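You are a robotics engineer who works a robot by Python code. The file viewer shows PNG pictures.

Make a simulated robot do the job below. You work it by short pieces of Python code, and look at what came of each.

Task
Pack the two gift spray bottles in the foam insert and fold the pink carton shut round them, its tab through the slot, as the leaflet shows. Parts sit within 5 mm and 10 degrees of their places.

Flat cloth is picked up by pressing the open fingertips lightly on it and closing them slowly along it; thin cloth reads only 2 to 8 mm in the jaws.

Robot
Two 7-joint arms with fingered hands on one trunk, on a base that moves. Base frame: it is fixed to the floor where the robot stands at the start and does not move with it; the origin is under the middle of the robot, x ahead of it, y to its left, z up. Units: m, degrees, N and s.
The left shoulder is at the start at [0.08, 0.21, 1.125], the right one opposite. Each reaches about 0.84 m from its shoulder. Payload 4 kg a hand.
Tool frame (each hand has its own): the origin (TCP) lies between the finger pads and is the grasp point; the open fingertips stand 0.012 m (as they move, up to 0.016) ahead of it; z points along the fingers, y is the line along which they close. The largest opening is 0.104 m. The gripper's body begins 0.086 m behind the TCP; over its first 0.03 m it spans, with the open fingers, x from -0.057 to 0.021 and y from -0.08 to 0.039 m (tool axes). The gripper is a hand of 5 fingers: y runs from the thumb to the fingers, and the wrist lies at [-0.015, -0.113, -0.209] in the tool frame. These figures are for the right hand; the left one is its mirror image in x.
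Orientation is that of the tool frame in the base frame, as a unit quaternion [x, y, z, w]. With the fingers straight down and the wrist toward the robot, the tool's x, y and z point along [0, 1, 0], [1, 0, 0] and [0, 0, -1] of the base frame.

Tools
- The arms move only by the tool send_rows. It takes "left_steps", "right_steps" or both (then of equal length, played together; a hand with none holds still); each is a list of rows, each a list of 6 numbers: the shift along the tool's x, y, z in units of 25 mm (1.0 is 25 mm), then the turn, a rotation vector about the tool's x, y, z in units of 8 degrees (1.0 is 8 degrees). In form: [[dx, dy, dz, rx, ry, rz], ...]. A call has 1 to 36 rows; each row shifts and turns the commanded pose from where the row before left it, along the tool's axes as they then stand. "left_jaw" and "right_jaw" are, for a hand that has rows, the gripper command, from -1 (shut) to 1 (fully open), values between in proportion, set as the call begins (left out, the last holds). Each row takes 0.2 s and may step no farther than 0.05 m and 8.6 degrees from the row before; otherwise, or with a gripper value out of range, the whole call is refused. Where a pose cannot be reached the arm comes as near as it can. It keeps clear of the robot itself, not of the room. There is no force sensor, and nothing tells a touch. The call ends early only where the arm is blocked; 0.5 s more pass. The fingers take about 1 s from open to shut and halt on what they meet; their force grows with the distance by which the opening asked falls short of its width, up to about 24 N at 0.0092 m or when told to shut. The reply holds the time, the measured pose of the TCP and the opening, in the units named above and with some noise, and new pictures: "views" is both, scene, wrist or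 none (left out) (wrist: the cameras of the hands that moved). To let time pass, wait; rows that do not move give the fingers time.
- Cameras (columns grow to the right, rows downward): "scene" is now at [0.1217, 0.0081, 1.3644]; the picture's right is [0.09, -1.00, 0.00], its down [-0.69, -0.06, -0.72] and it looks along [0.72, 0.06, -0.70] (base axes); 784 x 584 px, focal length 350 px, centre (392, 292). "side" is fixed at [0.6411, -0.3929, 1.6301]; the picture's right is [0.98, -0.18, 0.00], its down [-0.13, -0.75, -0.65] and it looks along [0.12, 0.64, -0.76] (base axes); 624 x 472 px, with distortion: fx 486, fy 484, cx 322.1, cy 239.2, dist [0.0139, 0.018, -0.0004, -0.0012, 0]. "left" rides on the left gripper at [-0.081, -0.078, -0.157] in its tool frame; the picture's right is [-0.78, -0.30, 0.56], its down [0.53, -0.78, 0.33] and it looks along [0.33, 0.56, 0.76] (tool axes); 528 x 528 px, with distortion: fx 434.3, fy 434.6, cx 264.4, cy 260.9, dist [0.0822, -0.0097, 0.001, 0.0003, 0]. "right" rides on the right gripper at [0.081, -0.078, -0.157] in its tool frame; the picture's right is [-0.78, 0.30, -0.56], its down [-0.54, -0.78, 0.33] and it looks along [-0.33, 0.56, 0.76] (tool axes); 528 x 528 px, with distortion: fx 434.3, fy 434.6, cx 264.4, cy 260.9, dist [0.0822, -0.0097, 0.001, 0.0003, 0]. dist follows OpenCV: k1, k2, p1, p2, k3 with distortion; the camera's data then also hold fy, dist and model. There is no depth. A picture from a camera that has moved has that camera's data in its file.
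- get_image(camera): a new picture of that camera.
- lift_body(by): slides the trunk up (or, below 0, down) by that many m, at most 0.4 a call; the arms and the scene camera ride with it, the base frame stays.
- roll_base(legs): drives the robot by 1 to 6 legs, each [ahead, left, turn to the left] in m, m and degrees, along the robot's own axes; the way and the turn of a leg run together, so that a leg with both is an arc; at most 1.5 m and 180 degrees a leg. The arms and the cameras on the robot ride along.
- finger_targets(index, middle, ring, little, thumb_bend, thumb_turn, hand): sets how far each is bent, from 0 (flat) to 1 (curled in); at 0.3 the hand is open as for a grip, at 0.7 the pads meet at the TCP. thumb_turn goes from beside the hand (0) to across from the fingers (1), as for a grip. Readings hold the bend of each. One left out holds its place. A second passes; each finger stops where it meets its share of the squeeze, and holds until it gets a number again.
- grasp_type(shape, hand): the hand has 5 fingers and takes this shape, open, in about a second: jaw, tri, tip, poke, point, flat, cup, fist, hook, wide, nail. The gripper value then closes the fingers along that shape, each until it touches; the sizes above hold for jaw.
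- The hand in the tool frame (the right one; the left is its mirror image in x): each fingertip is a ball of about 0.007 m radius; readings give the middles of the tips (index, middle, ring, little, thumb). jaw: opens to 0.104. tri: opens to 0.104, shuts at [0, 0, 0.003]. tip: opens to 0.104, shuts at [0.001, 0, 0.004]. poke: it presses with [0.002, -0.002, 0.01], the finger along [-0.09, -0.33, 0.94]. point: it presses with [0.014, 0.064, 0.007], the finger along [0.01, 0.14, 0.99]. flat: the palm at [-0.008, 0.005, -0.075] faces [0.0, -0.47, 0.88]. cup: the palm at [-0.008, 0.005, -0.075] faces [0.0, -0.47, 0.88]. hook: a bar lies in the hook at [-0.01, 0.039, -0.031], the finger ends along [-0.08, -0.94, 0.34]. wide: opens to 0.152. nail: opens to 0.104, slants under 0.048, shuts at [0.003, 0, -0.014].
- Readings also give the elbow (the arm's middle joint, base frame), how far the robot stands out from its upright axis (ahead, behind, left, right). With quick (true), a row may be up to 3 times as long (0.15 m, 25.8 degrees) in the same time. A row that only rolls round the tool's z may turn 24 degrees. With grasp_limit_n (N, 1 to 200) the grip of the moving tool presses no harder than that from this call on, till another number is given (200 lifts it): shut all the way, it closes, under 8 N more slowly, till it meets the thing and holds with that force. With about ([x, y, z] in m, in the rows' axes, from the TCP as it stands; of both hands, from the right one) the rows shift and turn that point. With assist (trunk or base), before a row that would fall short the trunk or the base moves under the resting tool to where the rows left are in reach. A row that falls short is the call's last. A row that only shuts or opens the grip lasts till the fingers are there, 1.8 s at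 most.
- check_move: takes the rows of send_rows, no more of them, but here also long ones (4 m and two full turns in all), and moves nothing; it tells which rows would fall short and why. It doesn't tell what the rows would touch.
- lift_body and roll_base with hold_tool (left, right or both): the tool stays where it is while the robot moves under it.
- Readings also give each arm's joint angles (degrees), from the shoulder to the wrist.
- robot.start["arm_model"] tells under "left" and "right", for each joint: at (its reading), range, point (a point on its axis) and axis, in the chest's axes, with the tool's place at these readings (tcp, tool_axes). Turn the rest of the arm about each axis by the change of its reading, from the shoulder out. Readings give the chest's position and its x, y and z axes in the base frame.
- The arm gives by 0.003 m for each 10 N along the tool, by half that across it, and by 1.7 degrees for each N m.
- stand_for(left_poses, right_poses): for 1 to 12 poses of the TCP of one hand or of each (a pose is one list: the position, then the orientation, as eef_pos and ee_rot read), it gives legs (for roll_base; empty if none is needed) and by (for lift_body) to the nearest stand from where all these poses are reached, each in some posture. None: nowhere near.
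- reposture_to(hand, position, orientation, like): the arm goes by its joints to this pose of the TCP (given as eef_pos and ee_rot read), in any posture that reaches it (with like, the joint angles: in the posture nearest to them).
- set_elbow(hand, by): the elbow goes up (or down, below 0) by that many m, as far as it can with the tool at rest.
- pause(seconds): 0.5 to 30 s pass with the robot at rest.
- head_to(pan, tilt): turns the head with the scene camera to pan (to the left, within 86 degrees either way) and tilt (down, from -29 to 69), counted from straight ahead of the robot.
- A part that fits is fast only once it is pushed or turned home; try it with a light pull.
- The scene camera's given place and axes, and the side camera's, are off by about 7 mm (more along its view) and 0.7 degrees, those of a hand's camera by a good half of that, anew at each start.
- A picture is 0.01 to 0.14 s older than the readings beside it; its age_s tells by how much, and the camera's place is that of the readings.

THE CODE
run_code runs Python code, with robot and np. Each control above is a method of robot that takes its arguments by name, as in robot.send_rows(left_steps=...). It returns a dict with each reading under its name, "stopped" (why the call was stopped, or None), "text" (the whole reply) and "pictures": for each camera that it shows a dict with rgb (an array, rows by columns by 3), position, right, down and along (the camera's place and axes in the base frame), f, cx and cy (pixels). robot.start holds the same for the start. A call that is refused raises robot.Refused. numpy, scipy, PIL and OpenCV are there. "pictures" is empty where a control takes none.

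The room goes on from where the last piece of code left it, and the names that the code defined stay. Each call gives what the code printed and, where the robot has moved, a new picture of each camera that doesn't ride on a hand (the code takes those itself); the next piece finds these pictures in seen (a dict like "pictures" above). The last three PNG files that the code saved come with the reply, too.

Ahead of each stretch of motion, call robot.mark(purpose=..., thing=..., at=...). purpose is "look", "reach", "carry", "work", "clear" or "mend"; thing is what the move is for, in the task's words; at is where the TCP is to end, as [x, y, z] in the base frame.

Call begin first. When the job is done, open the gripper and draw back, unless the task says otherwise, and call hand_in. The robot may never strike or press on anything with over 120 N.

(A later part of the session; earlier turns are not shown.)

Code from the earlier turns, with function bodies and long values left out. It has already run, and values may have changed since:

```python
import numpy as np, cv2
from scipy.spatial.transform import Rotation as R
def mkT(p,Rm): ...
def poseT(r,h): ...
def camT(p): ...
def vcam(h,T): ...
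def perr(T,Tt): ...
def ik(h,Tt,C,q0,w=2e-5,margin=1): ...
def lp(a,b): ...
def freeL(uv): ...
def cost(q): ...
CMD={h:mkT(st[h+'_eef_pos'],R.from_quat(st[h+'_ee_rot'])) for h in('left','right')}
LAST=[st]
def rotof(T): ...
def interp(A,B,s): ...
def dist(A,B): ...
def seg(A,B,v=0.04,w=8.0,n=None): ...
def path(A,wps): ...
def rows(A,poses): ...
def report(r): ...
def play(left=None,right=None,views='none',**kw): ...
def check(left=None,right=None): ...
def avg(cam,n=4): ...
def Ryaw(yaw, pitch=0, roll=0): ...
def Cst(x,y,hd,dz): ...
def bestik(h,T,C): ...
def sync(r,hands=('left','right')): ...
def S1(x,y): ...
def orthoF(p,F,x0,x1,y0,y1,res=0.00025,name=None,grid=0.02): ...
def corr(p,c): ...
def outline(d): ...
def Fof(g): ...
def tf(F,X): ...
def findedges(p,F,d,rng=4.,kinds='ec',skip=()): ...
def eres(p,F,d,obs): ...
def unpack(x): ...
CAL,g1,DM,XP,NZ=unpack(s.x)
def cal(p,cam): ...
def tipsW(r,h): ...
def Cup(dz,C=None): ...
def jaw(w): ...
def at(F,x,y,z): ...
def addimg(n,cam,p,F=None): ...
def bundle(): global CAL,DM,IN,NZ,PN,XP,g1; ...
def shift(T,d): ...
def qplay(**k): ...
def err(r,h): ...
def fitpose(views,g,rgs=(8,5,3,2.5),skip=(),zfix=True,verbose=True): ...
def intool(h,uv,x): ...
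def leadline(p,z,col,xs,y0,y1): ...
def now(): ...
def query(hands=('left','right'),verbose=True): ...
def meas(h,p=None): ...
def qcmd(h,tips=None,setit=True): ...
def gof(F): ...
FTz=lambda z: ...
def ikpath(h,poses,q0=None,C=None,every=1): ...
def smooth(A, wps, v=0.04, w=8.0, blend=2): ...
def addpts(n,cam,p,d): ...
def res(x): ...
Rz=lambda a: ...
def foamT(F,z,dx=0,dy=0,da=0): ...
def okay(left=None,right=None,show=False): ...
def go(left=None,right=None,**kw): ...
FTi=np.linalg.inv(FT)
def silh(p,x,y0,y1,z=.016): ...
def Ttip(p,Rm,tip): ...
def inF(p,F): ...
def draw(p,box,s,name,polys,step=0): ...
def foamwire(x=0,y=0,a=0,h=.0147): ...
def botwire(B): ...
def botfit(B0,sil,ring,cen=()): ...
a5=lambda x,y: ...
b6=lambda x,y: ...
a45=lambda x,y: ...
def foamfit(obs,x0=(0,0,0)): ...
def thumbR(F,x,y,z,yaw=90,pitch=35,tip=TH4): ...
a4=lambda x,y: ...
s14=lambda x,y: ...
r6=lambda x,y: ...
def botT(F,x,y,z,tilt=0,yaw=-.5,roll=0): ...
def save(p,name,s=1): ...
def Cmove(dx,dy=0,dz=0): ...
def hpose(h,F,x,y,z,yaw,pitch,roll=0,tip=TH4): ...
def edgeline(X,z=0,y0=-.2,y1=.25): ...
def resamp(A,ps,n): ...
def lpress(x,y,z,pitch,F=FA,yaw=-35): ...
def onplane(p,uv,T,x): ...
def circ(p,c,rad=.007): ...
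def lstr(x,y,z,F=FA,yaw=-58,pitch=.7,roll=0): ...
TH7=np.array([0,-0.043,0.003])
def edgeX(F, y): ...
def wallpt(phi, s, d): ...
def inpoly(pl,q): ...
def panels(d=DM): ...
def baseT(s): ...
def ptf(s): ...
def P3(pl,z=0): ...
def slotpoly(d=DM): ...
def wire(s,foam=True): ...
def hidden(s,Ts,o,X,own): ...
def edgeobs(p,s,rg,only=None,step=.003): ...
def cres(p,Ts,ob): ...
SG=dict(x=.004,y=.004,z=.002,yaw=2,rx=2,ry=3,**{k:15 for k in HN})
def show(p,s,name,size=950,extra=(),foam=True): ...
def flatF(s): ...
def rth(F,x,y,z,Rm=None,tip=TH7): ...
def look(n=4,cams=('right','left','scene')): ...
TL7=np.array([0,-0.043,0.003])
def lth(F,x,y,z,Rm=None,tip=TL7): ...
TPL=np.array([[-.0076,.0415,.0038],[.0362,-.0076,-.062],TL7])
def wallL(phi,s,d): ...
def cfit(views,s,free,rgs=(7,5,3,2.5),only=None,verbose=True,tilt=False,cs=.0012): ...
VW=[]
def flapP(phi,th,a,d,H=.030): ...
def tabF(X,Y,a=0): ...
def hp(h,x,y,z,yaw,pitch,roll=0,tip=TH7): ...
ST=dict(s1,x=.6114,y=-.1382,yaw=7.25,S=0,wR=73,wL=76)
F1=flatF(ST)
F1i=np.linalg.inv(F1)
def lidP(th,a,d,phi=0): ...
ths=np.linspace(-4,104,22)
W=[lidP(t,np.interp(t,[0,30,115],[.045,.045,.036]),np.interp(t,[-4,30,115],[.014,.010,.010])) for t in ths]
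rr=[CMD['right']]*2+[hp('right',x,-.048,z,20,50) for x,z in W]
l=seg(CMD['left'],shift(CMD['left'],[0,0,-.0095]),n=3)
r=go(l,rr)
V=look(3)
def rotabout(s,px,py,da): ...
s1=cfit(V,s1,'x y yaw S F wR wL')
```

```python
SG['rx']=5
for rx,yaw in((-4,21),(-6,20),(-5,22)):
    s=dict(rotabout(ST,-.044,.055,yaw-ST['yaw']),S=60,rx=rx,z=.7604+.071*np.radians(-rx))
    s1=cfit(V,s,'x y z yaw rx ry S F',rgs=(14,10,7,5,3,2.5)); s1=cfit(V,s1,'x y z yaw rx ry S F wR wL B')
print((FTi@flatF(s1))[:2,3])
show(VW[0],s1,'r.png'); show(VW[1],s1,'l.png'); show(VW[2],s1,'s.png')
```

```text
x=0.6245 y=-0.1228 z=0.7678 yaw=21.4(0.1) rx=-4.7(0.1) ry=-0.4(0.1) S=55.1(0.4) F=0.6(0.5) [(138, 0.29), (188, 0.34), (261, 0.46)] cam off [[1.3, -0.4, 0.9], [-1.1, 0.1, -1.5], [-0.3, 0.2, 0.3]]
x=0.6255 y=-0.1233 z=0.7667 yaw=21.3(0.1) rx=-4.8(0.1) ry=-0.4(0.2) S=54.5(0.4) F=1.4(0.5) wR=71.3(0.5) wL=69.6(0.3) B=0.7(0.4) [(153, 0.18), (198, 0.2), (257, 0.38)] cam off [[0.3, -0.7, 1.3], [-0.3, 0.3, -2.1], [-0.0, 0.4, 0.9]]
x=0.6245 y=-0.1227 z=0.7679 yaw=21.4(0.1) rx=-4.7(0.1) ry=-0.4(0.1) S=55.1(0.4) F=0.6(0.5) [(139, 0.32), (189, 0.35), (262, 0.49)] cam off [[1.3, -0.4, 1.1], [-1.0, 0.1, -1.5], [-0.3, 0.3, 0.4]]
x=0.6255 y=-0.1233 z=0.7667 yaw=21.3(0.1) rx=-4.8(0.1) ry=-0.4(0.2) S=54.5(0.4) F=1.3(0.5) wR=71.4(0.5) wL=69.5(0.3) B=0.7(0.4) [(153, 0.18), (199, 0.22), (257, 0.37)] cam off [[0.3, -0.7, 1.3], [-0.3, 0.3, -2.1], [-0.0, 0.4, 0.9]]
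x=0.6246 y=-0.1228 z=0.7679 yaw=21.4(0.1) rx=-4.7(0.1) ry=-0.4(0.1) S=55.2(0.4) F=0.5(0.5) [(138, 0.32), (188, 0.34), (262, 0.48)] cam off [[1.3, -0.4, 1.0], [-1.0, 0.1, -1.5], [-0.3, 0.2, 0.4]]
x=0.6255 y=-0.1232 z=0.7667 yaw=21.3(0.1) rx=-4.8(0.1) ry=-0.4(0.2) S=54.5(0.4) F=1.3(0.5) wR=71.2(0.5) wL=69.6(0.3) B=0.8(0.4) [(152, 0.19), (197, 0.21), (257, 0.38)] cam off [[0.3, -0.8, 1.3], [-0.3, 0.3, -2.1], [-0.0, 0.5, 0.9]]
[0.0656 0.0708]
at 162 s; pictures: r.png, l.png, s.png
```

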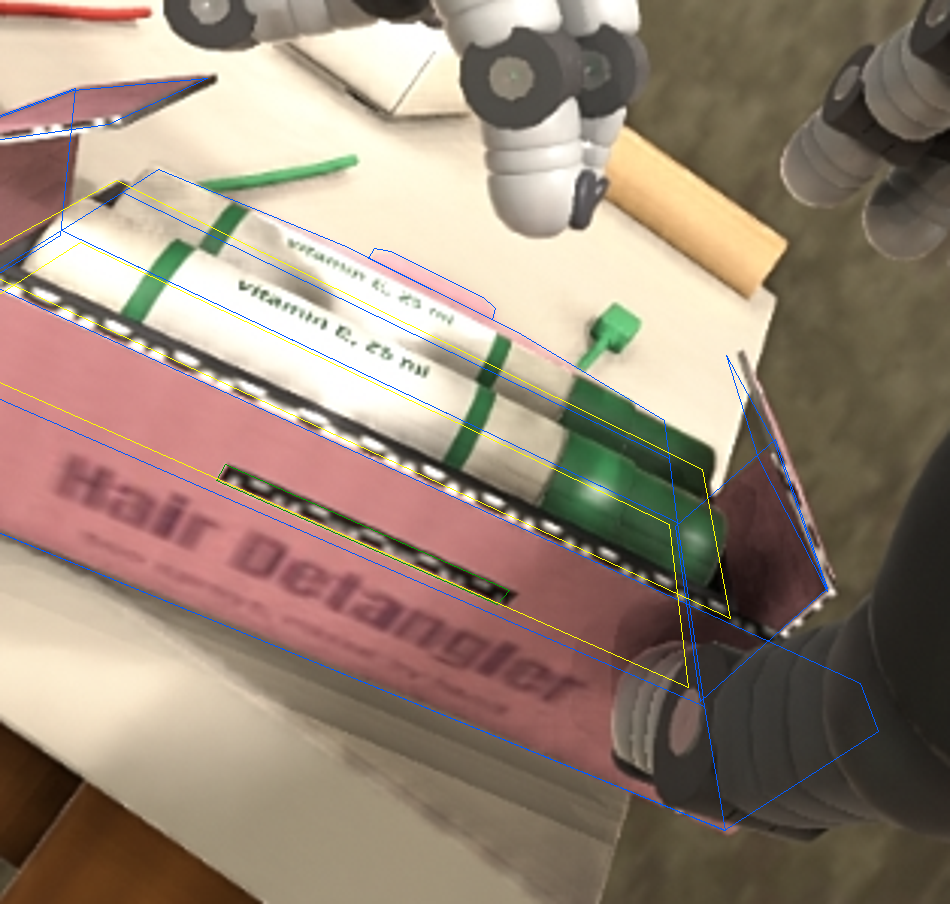

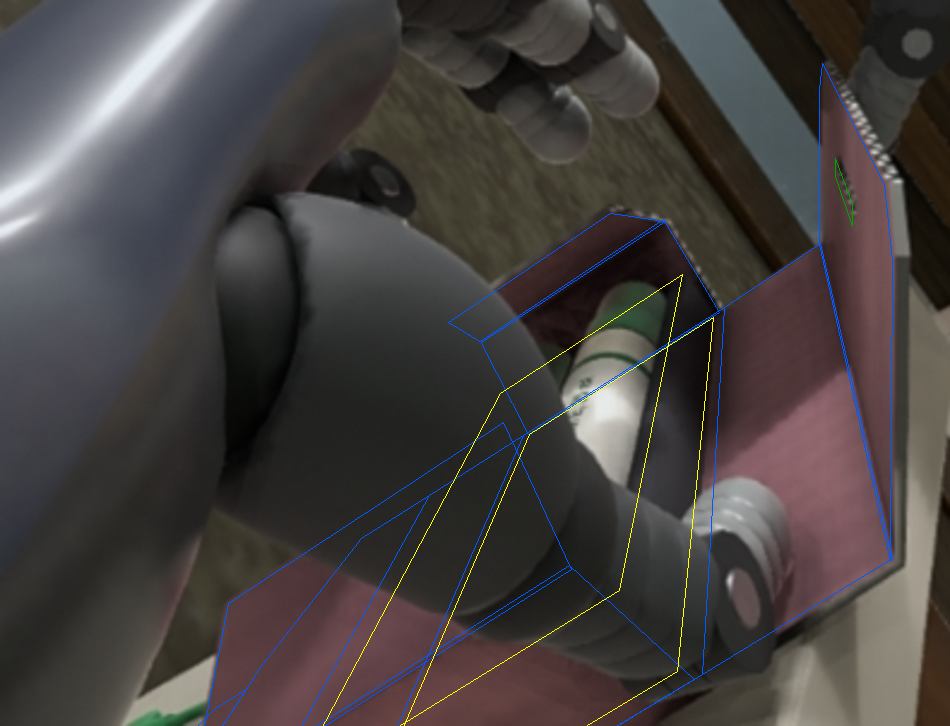

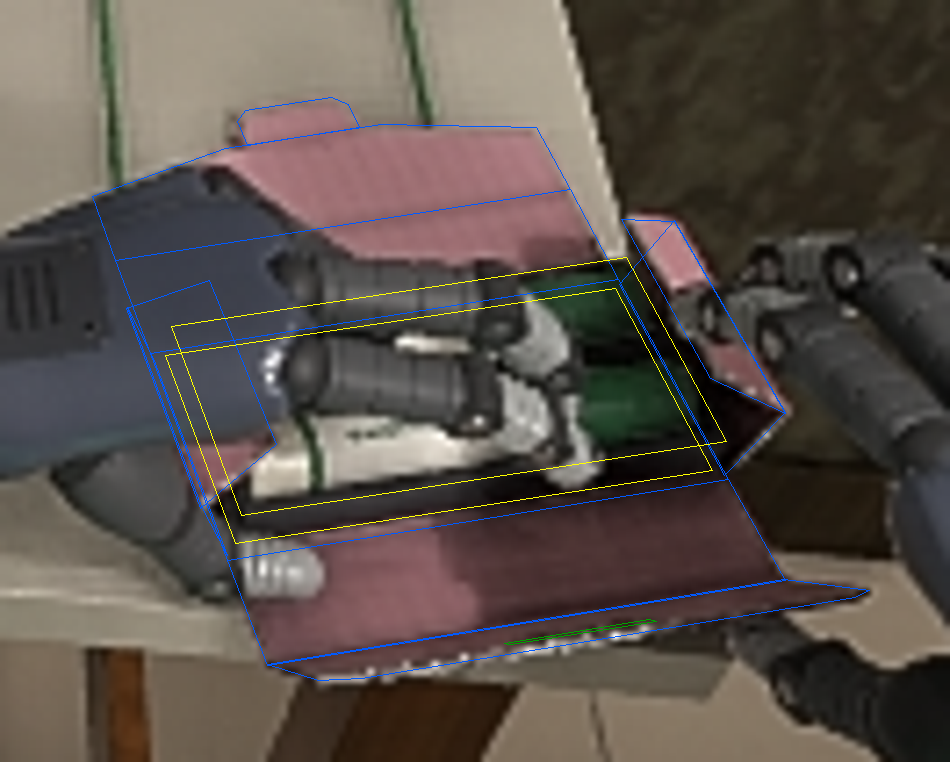

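```python
ST=dict(s1,rx=0,ry=0,z=.7604,F=0,B=0); F1=flatF(ST); F1i=np.linalg.inv(F1)
tr0=tf(F1i@CMD['right'],TH7)[0]; print(tr0*1000,(tf(F1i,tipsW(r,'left'))*1000).round(0).tolist())
rr=[hp('right',x,y,z,yw,50) for (x,z),y,yw in((lidP(60,.043,.010),-.052,6),(lidP(46,.044,.011),-.050,5),(lidP(38,.044,.011),-.044,2),(lidP(37,.044,.011),-.032,-2),(lidP(39,.044,.011),-.022,-5),(lidP(44,.044,.0105),-.020,-5))]
l=[CMD['left']]*2+seg(CMD['left'],shift(CMD['left'],[0,0,-.0035]),n=2)
ths=np.linspace(48,84,11)
rr+=[hp('right',x,-.020,z,-5,50) for x,z in [lidP(t,np.interp(t,[44,120],[.044,.030]),.010) for t in ths]]
robot.mark(purpose='mend',thing='slot lid (push nearer its middle)',at=[float(x) for x in rr[-1][:3,3]])
r=go(l,rr); print(r['t'])
for h in('left','right'): print((tf(F1i,tipsW(r,h))[[0,4]]*1000).round(1).tolist())
V=look(2)
s1=cfit(V,dict(ST,S=80),'x y z yaw rx S F',rgs=(14,10,7,5,3,2.5)); print((FTi@flatF(s1))[:2,3])
show(VW[0],s1,'r.png'); show(VW[1],s1,'l.png'); show(VW[2],s1,'s.png')
```

```text
[-96.5396 -38.7208  38.48  ] [[-64.0, 10.0, 78.0], [-46.0, 7.0, 79.0], [-18.0, 80.0, 72.0], [-6.0, 83.0, 76.0], [-47.0, 58.0, 12.0]]
left pos [ 0.5643 -0.1098  0.8039] err mm [-0.   0.3  4.6] deg 0.2 gap 0.0721 q [4.2, 55.7, -92.6, 43.3, 4.1, 49.3, 53.0]
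right pos [ 0.5804 -0.1651  0.8292] err mm [-0.9 -0.7 -1.5] deg 0.2 gap 0.0697 q [94.0, 57.0, -129.4, 106.2, 101.8, 31.2, -52.3]
166.3
[[-66.0, 9.2, 75.4], [-48.8, 57.8, 9.0]]
[[-27.2, -18.7, 98.0], [-81.8, -20.7, 34.6]]
x=0.6256 y=-0.1258 z=0.7596 yaw=19.7(0.1) rx=0.3(0.1) S=72.8(0.7) F=5.5(0.5) [(51, 0.81), (108, 0.16), (138, 0.57)] cam off [[-0.3, -2.0, 1.3], [1.3, 1.5, -0.4], [-1.0, 0.6, -0.9]]
[0.0655 0.0683]
at 166 s; pictures: scene, side, r.png, l.png, s.png
```

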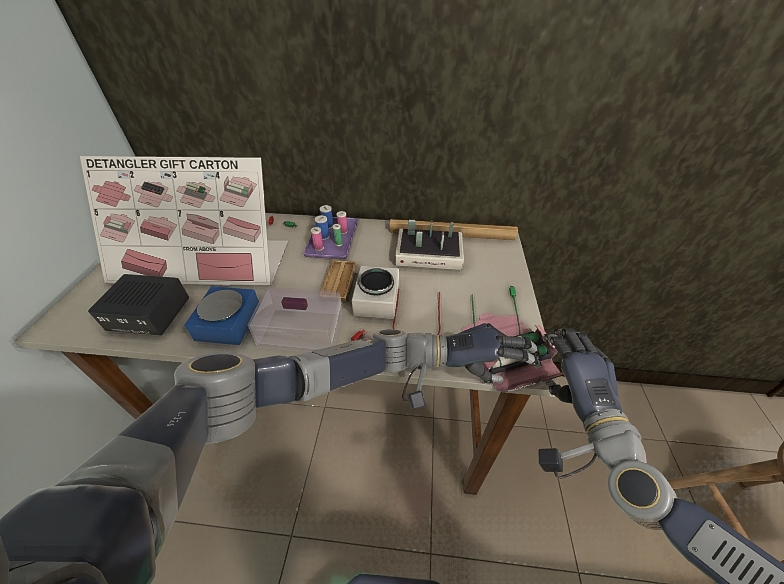

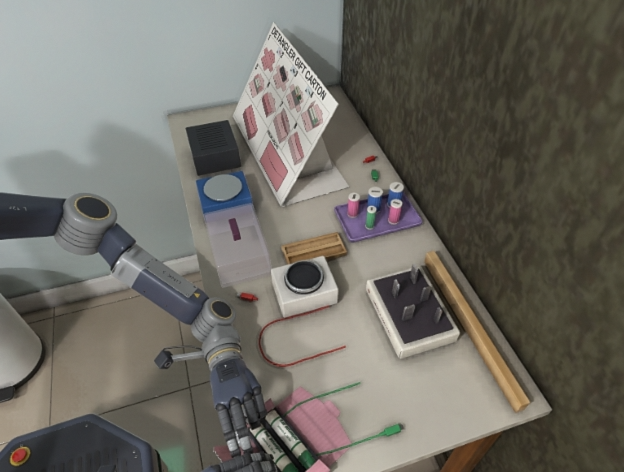

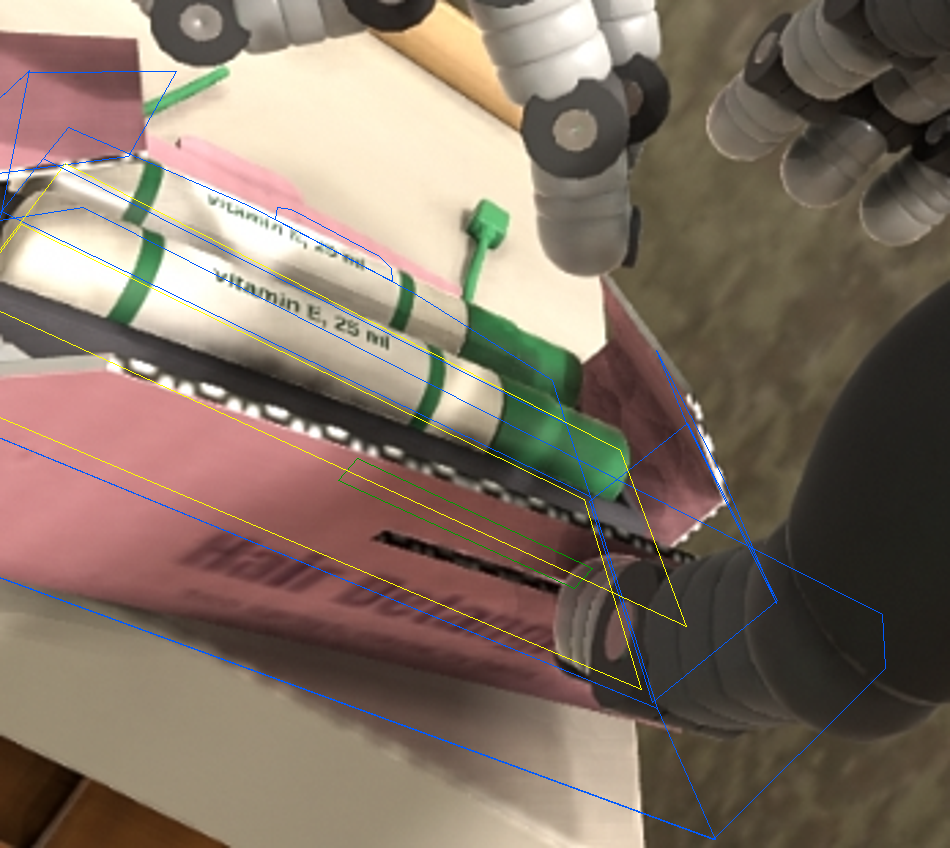

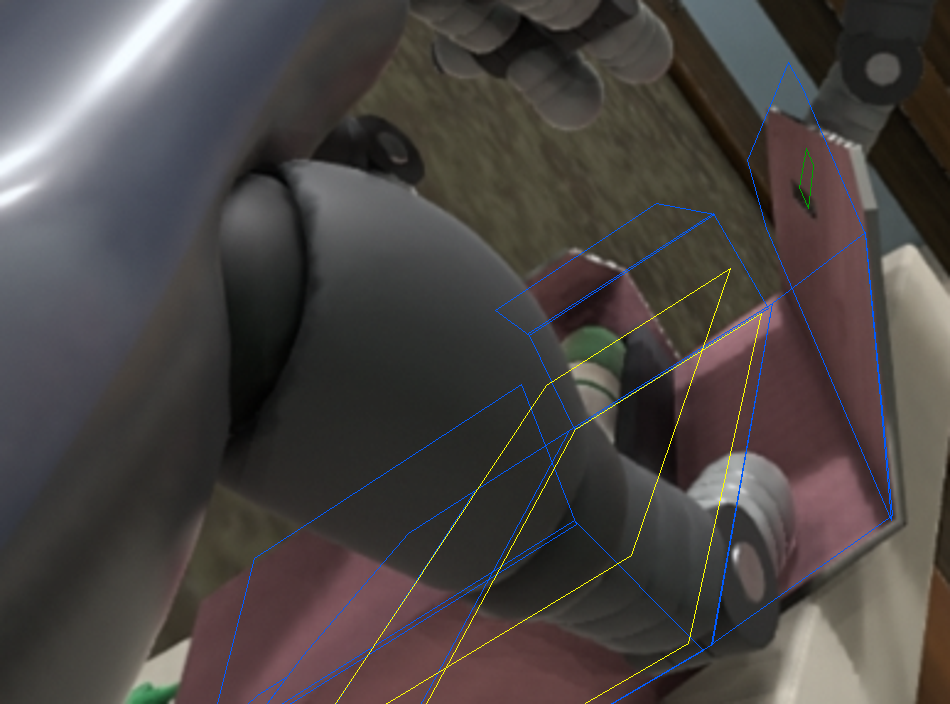

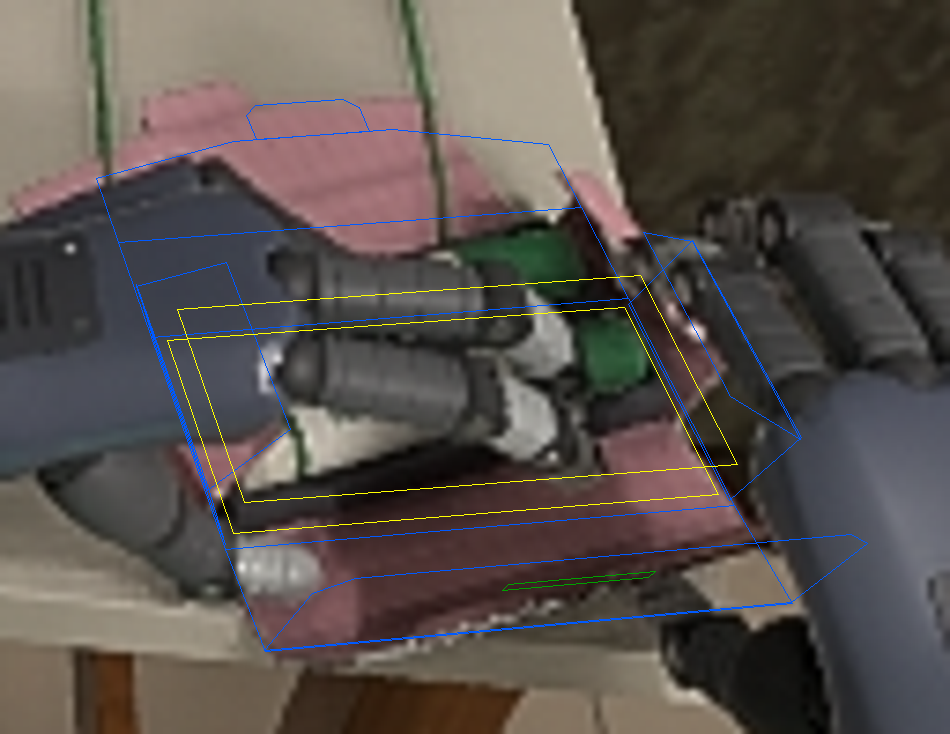

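```python
V=look(3)
for da,S_ in((10,58),(12,55),(13,62)):
    s1=cfit(V,dict(rotabout(ST,-.047,.056,da),S=S_,wL=85),'x y z yaw rx S F',rgs=(14,10,7,5,3,2.5))
s1=cfit(V,s1,'x y z yaw rx S F wL dL wR dR'); print((FTi@flatF(s1))[:2,3])
show(VW[0],s1,'r.png'); show(VW[1],s1,'l.png'); show(VW[2],s1,'s.png')
```

```text
x=0.6300 y=-0.1094 z=0.7631 yaw=30.5(0.1) rx=-0.2(0.1) S=60.5(0.4) F=-1.3(0.3) [(148, 0.44), (143, 0.6), (250, 0.42)] cam off [[2.2, -0.5, 0.2], [-2.1, -1.5, 0.3], [-0.1, 1.9, -0.8]]
x=0.6283 y=-0.1095 z=0.7636 yaw=30.9(0.1) rx=0.1(0.1) S=65.0(0.5) F=-1.0(0.4) [(127, 0.38), (146, 0.56), (242, 0.4)] cam off [[1.7, -0.7, 0.1], [-1.2, -1.2, 0.9], [-0.5, 1.9, -1.3]]
x=0.6303 y=-0.1093 z=0.7624 yaw=30.5(0.1) rx=-0.4(0.1) S=64.6(0.5) F=-4.6(0.4) [(152, 0.33), (122, 0.36), (247, 0.35)] cam off [[0.2, -1.3, -0.3], [0.3, -0.7, 1.0], [-0.5, 2.0, -0.8]]
x=0.6330 y=-0.1132 z=0.7610 yaw=30.8(0.1) rx=0.0(0.1) S=60.1(0.4) F=-0.3(0.3) wL=76.4(0.6) dL=69.7(0.9) wR=77.0(1.1) dR=68.4(1.3) [(165, 0.25), (160, 0.31), (240, 0.34)] cam off [[0.7, -0.8, 0.3], [-1.6, 0.4, -0.0], [0.8, 0.5, -0.2]]
[0.0745 0.0798]
at 166 s; pictures: r.png, l.png, s.png
```

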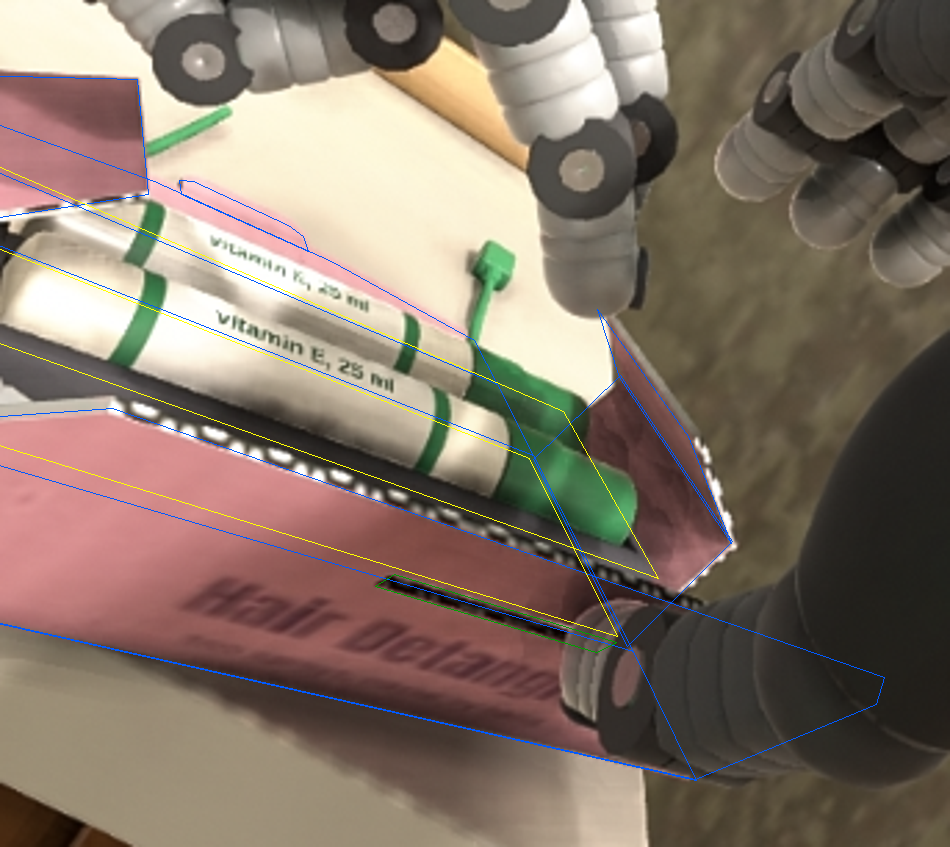

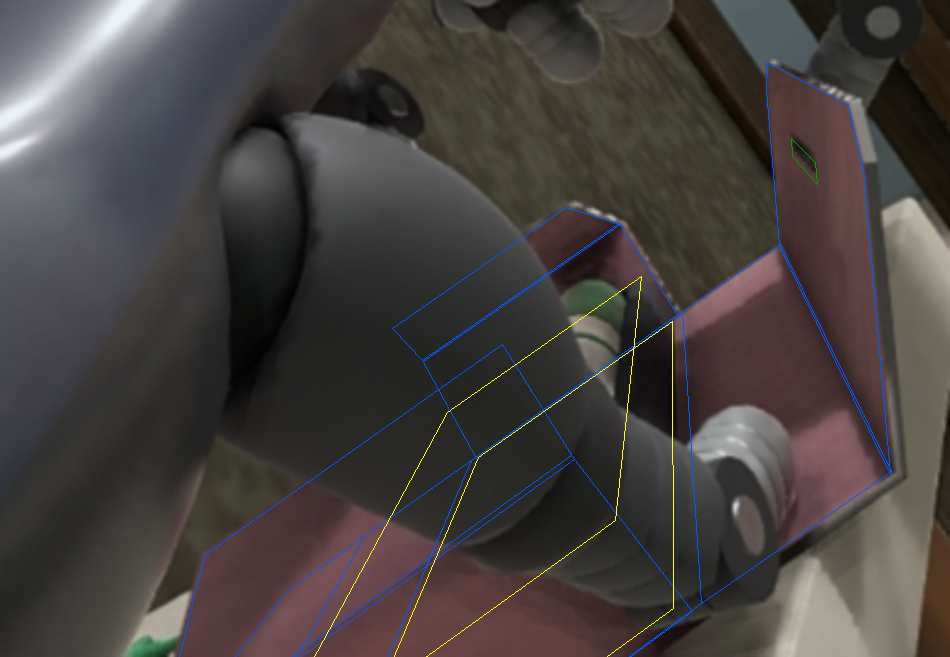

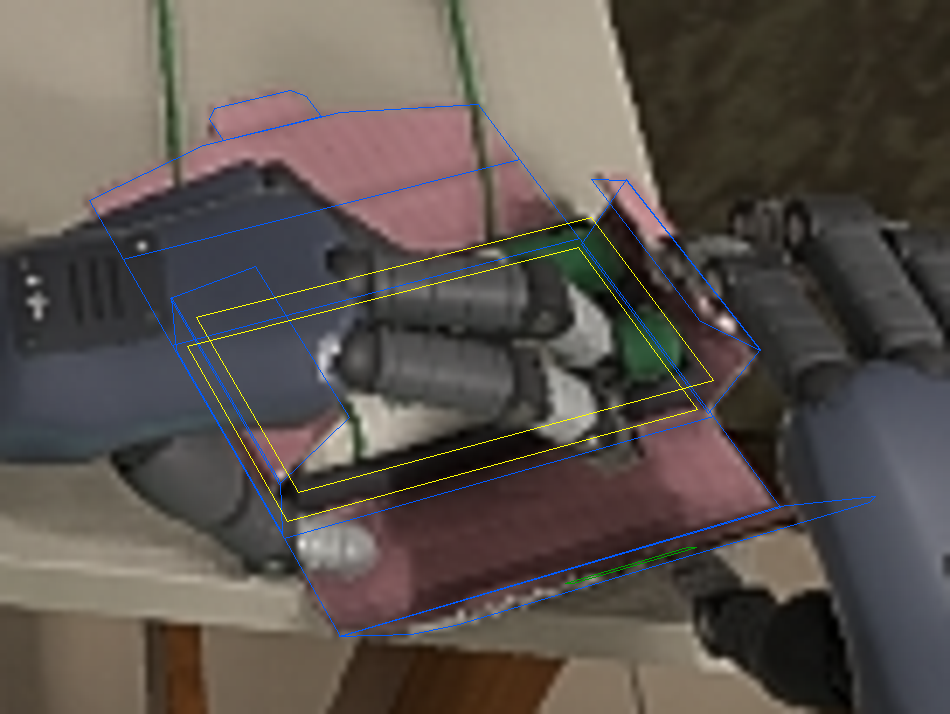

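```python
ST=dict(s1,rx=0,ry=0,z=.7604,F=0,B=0,wR=73,wL=74,dL=72,dR=72); F1=flatF(ST); F1i=np.linalg.inv(F1)
F2=tabF(.054,.058); F2i=np.linalg.inv(F2)
def pinchS(F,th,a=.046,y=.012,phi=0,off=0):
    x,z=lidP(th,a,.0007+off,phi); return mkT(at(F,x,y,z),Ryaw(np.degrees(gof(F)[3]),90-th-phi))
Tl0=CMD['left']; Tl1=shift(Tl0,-F1[:3,0]*.002+[0,0,.012]); Tl2=shift(Tl0,-F1[:3,0]*.006+F1[:3,1]*.025+[0,0,.028])
Tl3=hpose('left',F2,-.01,.150,.048,-70,47,tip=TL7)
l=[Tl1]+smooth(Tl1,[(Tl2,.02,8),(Tl3,.025,8)],blend=1)
Tq=pinchS(F1,40)
d=Tq[:3,3]-CMD['right'][:3,3]; print(F1i[:3,:3]@d*1000)
mid=shift(interp(CMD['right'],Tq,.0),F1[:3,:3]@np.array([-.022,0,-.016]))
rr=[mid]+[shift(mid,F1[:3,:3]@np.array([-.006,0.002,-.005]))]; rr+=seg(rr[-1],Tq,n=4)
TP4=np.array([[0.006,0.026,0.004],[-0.043,0.03,-0.0116],[0,-0.028,0.0034]])
for a,b in zip(l+[l[-1]]*3,rr+[rr[-1]]*3): print((tf(F1i@a,TPL)*1000).round(0).tolist(),(tf(F1i@b,TP4)*1000).round(0).tolist())
test=[pinchS(interp(F1,F2,min(1,i/7)),t) for i,t in enumerate(np.linspace(40,124,13))]
print(okay(l,rr+test,show=True),ikpath('left',l),ikpath('right',rr+test))
```

```text
[-32.6239  29.4507 -41.2219]
[[-75.0, 15.0, 83.0], [-7.0, 78.0, 80.0], [-52.0, 59.0, 14.0]] [[-72.0, -17.0, 72.0], [-93.0, -62.0, 85.0], [-108.0, -14.0, 31.0]]
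[[-77.0, 27.0, 91.0], [-9.0, 90.0, 88.0], [-54.0, 71.0, 22.0]] [[-78.0, -15.0, 67.0], [-99.0, -60.0, 80.0], [-114.0, -12.0, 26.0]]
[[-73.0, 39.0, 97.0], [-6.0, 103.0, 96.0], [-51.0, 84.0, 29.0]] [[-79.0, -6.0, 62.0], [-98.0, -53.0, 75.0], [-115.0, -6.0, 21.0]]
[[-57.0, 48.0, 101.0], [7.0, 116.0, 102.0], [-36.0, 96.0, 34.0]] [[-81.0, 2.0, 56.0], [-96.0, -46.0, 70.0], [-116.0, 0.0, 16.0]]
[[-34.0, 56.0, 104.0], [24.0, 128.0, 107.0], [-17.0, 107.0, 39.0]] [[-82.0, 10.0, 51.0], [-95.0, -38.0, 65.0], [-118.0, 6.0, 10.0]]
[[-12.0, 64.0, 107.0], [42.0, 140.0, 113.0], [3.0, 119.0, 43.0]] [[-84.0, 18.0, 46.0], [-93.0, -31.0, 59.0], [-119.0, 12.0, 5.0]]
[[11.0, 72.0, 109.0], [59.0, 151.0, 118.0], [22.0, 130.0, 48.0]] [[-84.0, 18.0, 46.0], [-93.0, -31.0, 59.0], [-119.0, 12.0, 5.0]]
[[11.0, 72.0, 109.0], [59.0, 151.0, 118.0], [22.0, 130.0, 48.0]] [[-84.0, 18.0, 46.0], [-93.0, -31.0, 59.0], [-119.0, 12.0, 5.0]]
[[11.0, 72.0, 109.0], [59.0, 151.0, 118.0], [22.0, 130.0, 48.0]] [[-84.0, 18.0, 46.0], [-93.0, -31.0, 59.0], [-119.0, 12.0, 5.0]]
right hand would fall short: row 12, 13, 14, 15, 16, 17, 18, 19 (row 12: joint 5 at its end (1 is at the shoulder); short by 0.003 m and 6.0 degrees; another posture of the arm reaches the last pose; with assist the robot looks for a place from which the rows are in reach)
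False (array([  25.,   62., -100.,   67.,    3.,   26.,   59.]), array([0., 0.]), array([0.2913, 0.3905, 0.9894])) (array([  30.,  103., -131.,   73.,  117.,  -55.,   32.]), array([14.7, 16.1]), array([ 0.4135, -0.3106,  1.2055]))
at 166 s; pictures: scene, side
```

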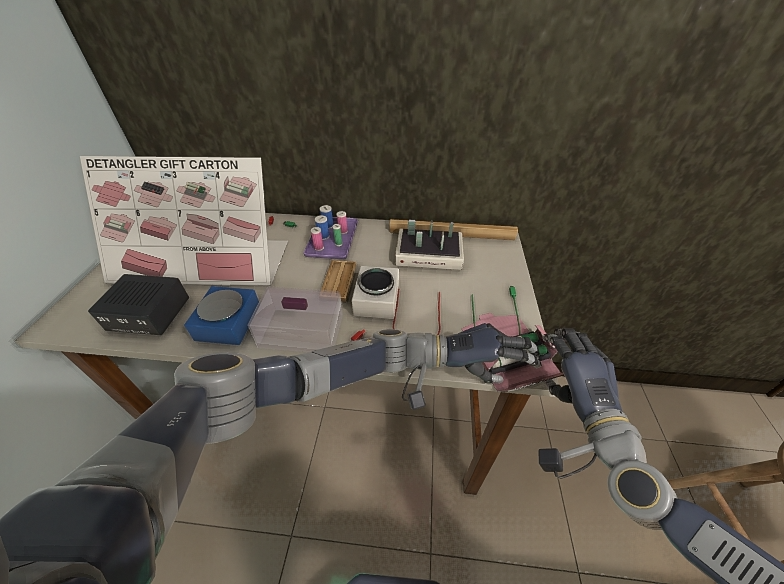

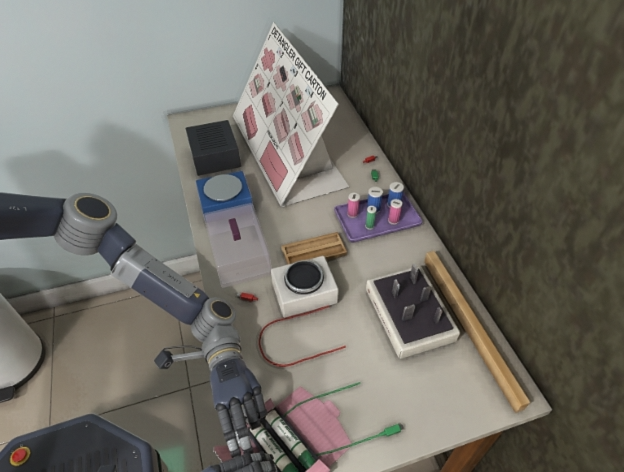

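```python
def pinchS(F,th,a=.046,y=.012,phi=0,off=0,lean=0):
    x,z=lidP(th,a,.0007+off,phi); return mkT(at(F,x,y,z),Ryaw(np.degrees(gof(F)[3]),90-th-phi)*R.from_euler('y',lean,degrees=True))
def chk(h,ps):
    ps=list(ps)
    if len(ps)>36: ps=[ps[int(round(i))] for i in np.linspace(0,len(ps)-1,36)]
    t=robot.check_move(**{h+'_steps':rows(CMD[h],ps)})['text']; return t.split('\n')[0][:170]
print(LAST[0]['right_joint angles'],LAST[0]['right_elbow'])
for lean in(0,-15,15,25):
  for extra in(0,12):
    Fx=flatF(rotabout(ST,-.0676,.012,extra))
    ps=[CMD['right']]+seg(CMD['right'],pinchS(F1,40,lean=lean))+[pinchS(interp(F1,Fx,min(1,i/3)),t,lean=lean) for i,t in enumerate(np.linspace(44,100,9))]
    ps+=[pinchS(interp(Fx,F2,(i+1)/6),100,lean=lean) for i in range(6)]+[pinchS(F2,t,lean=lean) for t in(108,116,124)]
    print(lean,extra,(F1i@ps[5])[:3,2].round(2),chk('right',ps),ikpath('right',ps)[:2])
```

```text
[94.0, 57.0, -129.4, 106.2, 101.8, 31.2, -52.3] [0.1597, -0.4445, 0.9716]
0 0 [ 0.53  0.   -0.85] every row is in reach (array([  32.,  101., -127.,   73.,  112.,  -57.,   33.]), array([3.9, 4.6]))
0 12 [ 0.52  0.07 -0.85] every row is in reach (array([  32.,  101., -126.,   73.,  112.,  -58.,   33.]), array([0., 0.]))
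-15 0 [ 0.51 -0.26 -0.82] right hand would fall short: row 9, 10, 11, 12, 14, 15, 16, 17, 18, 19, 20, 21 (row 9: joint 5 at its end (1 is at the shoulder); short by 0.005 m and 6.0 degrees; anothe (array([  27.,   98., -123.,   73.,   97.,  -67.,   37.]), array([12.8, 14.1]))
-15 12 [ 0.54 -0.19 -0.82] right hand would fall short: row 9, 10, 11, 12, 13, 14, 15, 16, 17, 18, 19, 20, 21 (row 9: the arm would meet the robot's body; short by 0.002 m and 3.0 degrees; another  (array([  28.,   96., -119.,   73.,   93.,  -70.,   37.]), array([7.3, 8.2]))
15 0 [ 0.69  0.26 -0.67] right hand would fall short: row 13, 14, 15, 16, 17, 18, 19, 20, 21, 22, 23 (row 13: the arm would meet the robot's body; short by 0.003 m and 3.0 degrees; another postur (array([  35.,  105., -146.,   71.,  -15.,   42.,  171.]), array([10.2, 12.2]))
15 12 [ 0.69  0.26 -0.67] right hand would fall short: row 11, 21, 22, 23 (row 11: the arm would meet the robot's body; short by 0.004 m and 5.0 degrees; another posture of the arm reaches the las (array([  35.,  105., -146.,   71.,  -15.,   42.,  171.]), array([10.2, 12.2]))
25 0 [ 0.69  0.42 -0.58] right hand would fall short: row 19, 20, 21, 22, 23, 24 (row 19: the arm would meet the robot's body; short by 0.003 m and 4.0 degrees; another posture of the arm reaches (array([  38.,  104., -146.,   72.,   -8.,   40.,  171.]), array([6.4, 8.6]))
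25 12 [ 0.69  0.42 -0.58] right hand would fall short: row 13, 23, 24 (row 13: the arm would meet the robot's body; short by 0.004 m and 5.0 degrees; another posture of the arm reaches the last po (array([  38.,  104., -146.,   72.,   -8.,   40.,  171.]), array([6.4, 8.6]))
at 166 s; pictures: scene, side
```

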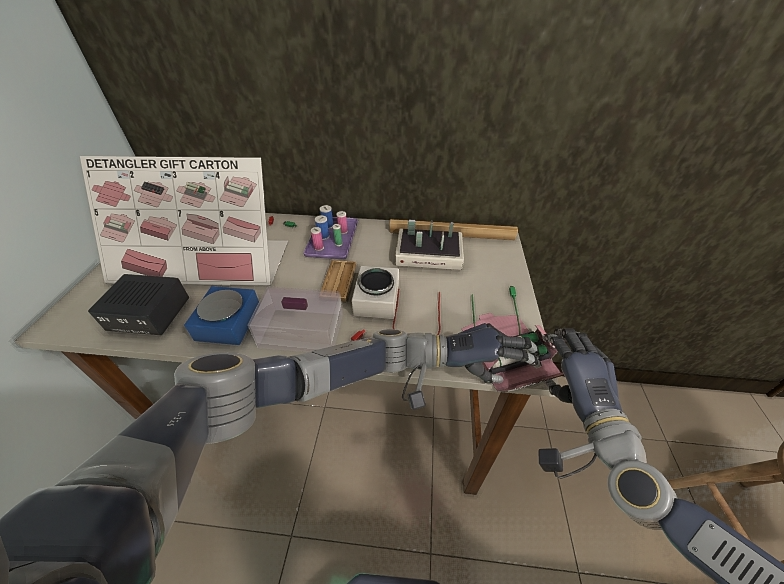

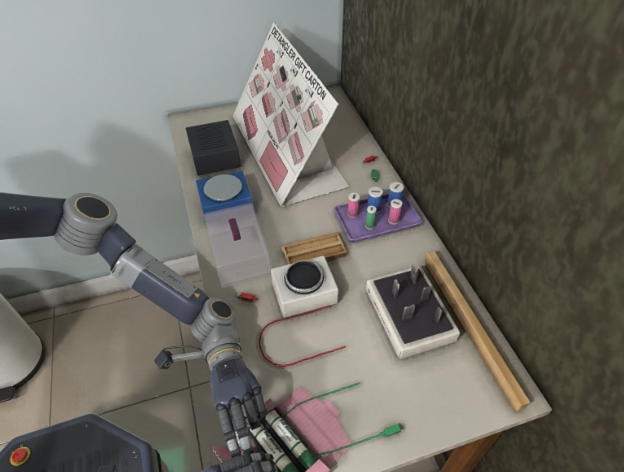

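```python
robot.mark(purpose='reach',thing='slot lid of the pink carton (pinch)',at=[float(x) for x in Tq[:3,3]])
rr2=[CMD['right']]+rr
r=go(l[:1],rr[:2]) if False else None
r=go(l,rr,right_jaw=jaw(.045))
for h in('left','right'): print((tf(F1i,tipsW(r,h))[[0,4]]*1000).round(1).tolist())
V=look(2)
for a in(36,44): s1=cfit(V,dict(ST,S=a),'x y yaw S',rgs=(14,10,7,5,3,2.5))
print((FTi@flatF(s1))[:2,3])
show(VW[0],s1,'r.png'); show(VW[1],s1,'l.png'); show(VW[2],s1,'s.png')
```

```text
left pos [ 0.5989 -0.0145  0.8415] err mm [ 0.9 -0.2 -0.4] deg 0.1 gap 0.0697 q [25.7, 62.1, -99.3, 68.2, 1.5, 25.4, 60.0]
right pos [ 0.5379 -0.1555  0.7898] err mm [-0.2  0.3  0.4] deg 0.1 gap 0.0445 q [89.1, 66.8, -141.0, 99.0, 72.9, 39.5, -17.9]
[[10.3, 71.0, 109.0], [22.0, 130.2, 46.1]]
[[-82.1, 18.2, 48.6], [-120.9, 12.5, 5.2]]
x=0.6353 y=-0.1100 yaw=29.0(0.1) S=34.0(0.3) [(172, 0.4), (222, 0.57), (272, 0.28)] cam off [[-0.2, -0.1, 0.2], [0.8, -0.5, -2.0], [-0.6, 0.5, 0.2]]
x=0.6353 y=-0.1100 yaw=29.0(0.1) S=34.0(0.3) [(172, 0.4), (222, 0.57), (272, 0.28)] cam off [[-0.2, -0.1, 0.2], [0.8, -0.5, -2.0], [-0.6, 0.5, 0.2]]
[0.0772 0.0826]
at 168 s; pictures: scene, side, r.png, l.png, s.png
```

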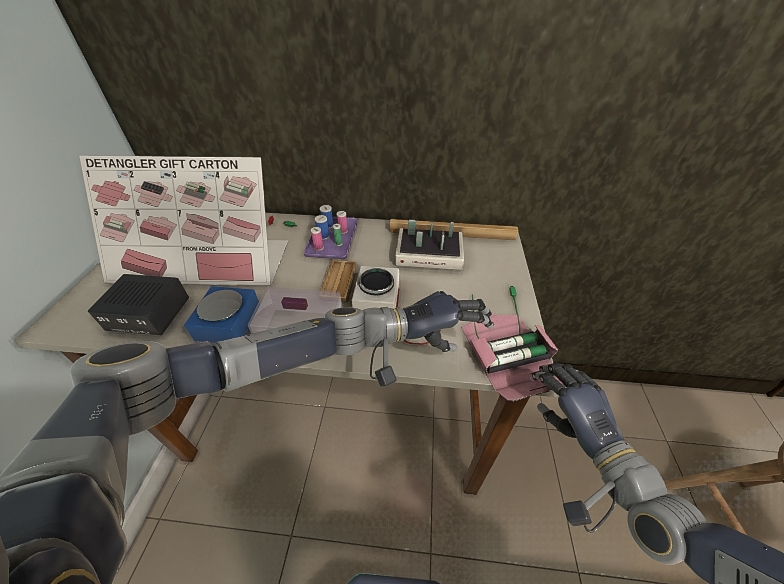

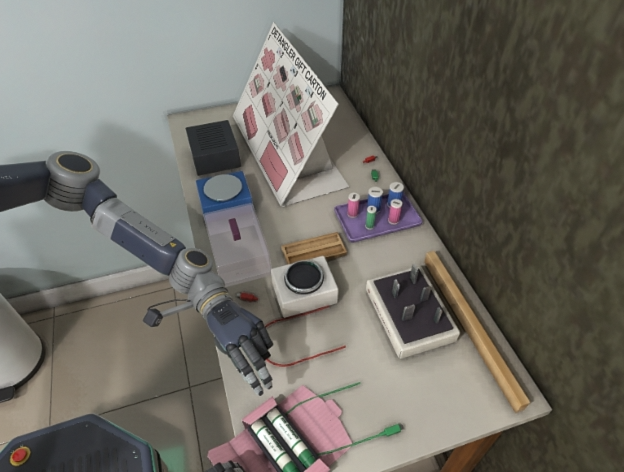

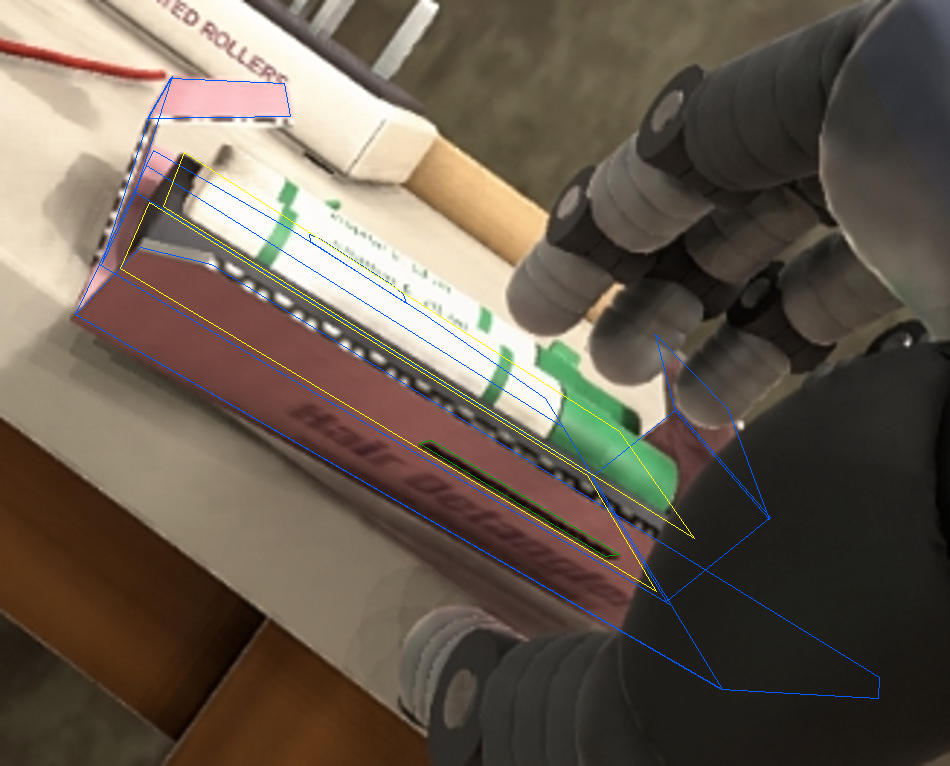

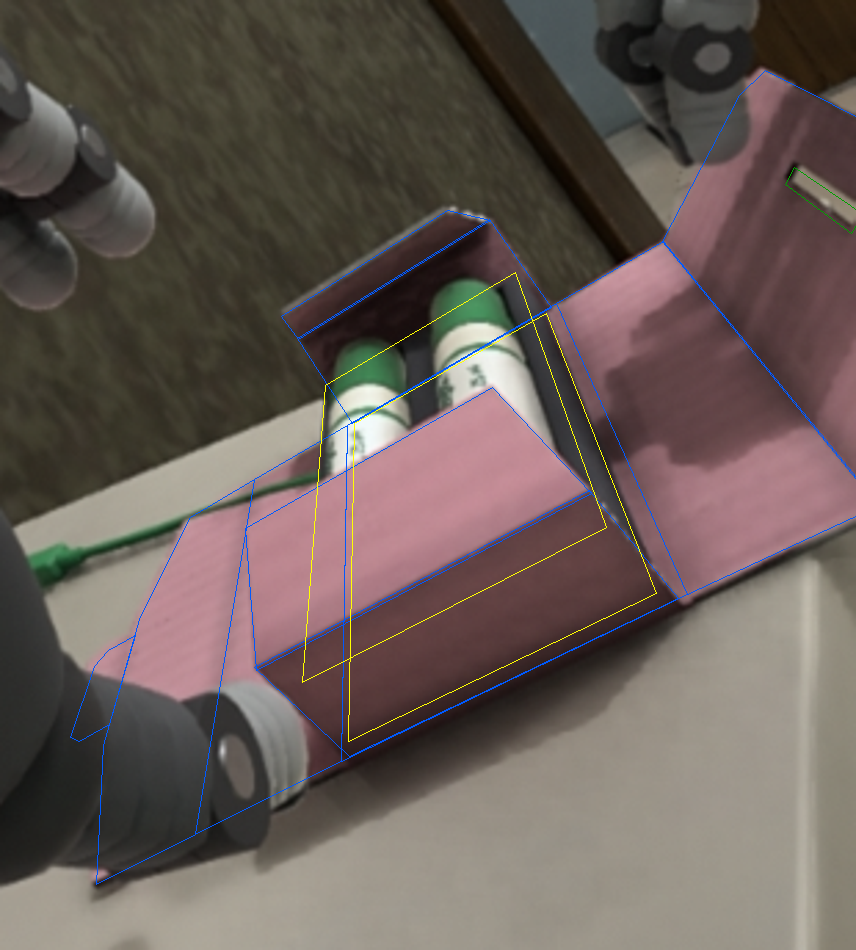

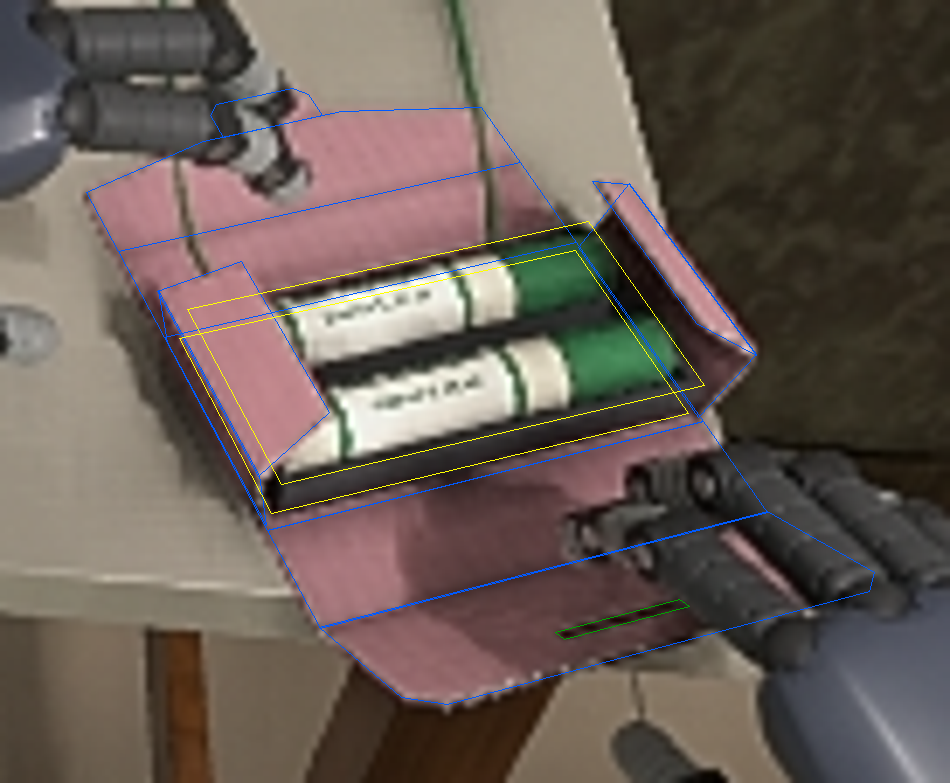

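```python
ST=dict(s1); F1=flatF(ST); F1i=np.linalg.inv(F1)
Tq=pinchS(F1,40,a=.0455)
r=go(right=seg(CMD['right'],Tq,n=2)+[Tq]*3,right_jaw=-1.0,grasp_limit_n=16)
print(r['right_fingertips'],r['right_bend'],(tf(F1i,tipsW(r,'right'))*1000).round(1).tolist())
V=look(2); s1=cfit(V,dict(ST,S=40),'x y yaw S F')
show(VW[0],s1,'r.png'); show(VW[1],s1,'l.png'); show(VW[2],s1,'s.png')
```

```text
left pos [ 0.5987 -0.0141  0.8411] err mm [ 0.7  0.2 -0.8] deg 0.2 gap 0.0697 q [25.8, 62.1, -99.4, 68.2, 1.5, 25.4, 60.0]
right pos [ 0.54   -0.1495  0.79  ] err mm [ 0.6 -0.   0.9] deg 0.3 gap 0.0035 q [90.4, 64.1, -139.9, 100.0, 75.3, 37.6, -22.4]
[[0.0053, 0.0044, 0.0037], [-0.0115, 0.0093, 0.003], [-0.0279, 0.0033, 0.0003], [-0.0416, 0.0098, -0.0121], [0.0003, -0.0111, 0.003]] [0.7, 0.69, 0.71, 0.69, 0.67, 1.0] [[-96.8, 17.0, 30.6], [-94.2, 0.2, 34.7], [-100.1, -16.2, 31.8], [-105.4, -30.0, 44.7], [-107.3, 12.0, 19.2]]
x=0.6356 y=-0.1095 yaw=29.1(0.1) S=32.3(0.8) F=1.2(0.5) [(142, 0.79), (199, 0.52), (267, 0.27)] cam off [[-0.9, -0.9, 1.3], [1.0, -0.1, -1.8], [-0.1, 1.0, 0.2]]
at 170 s; pictures: scene, side, r.png, l.png, s.png
```

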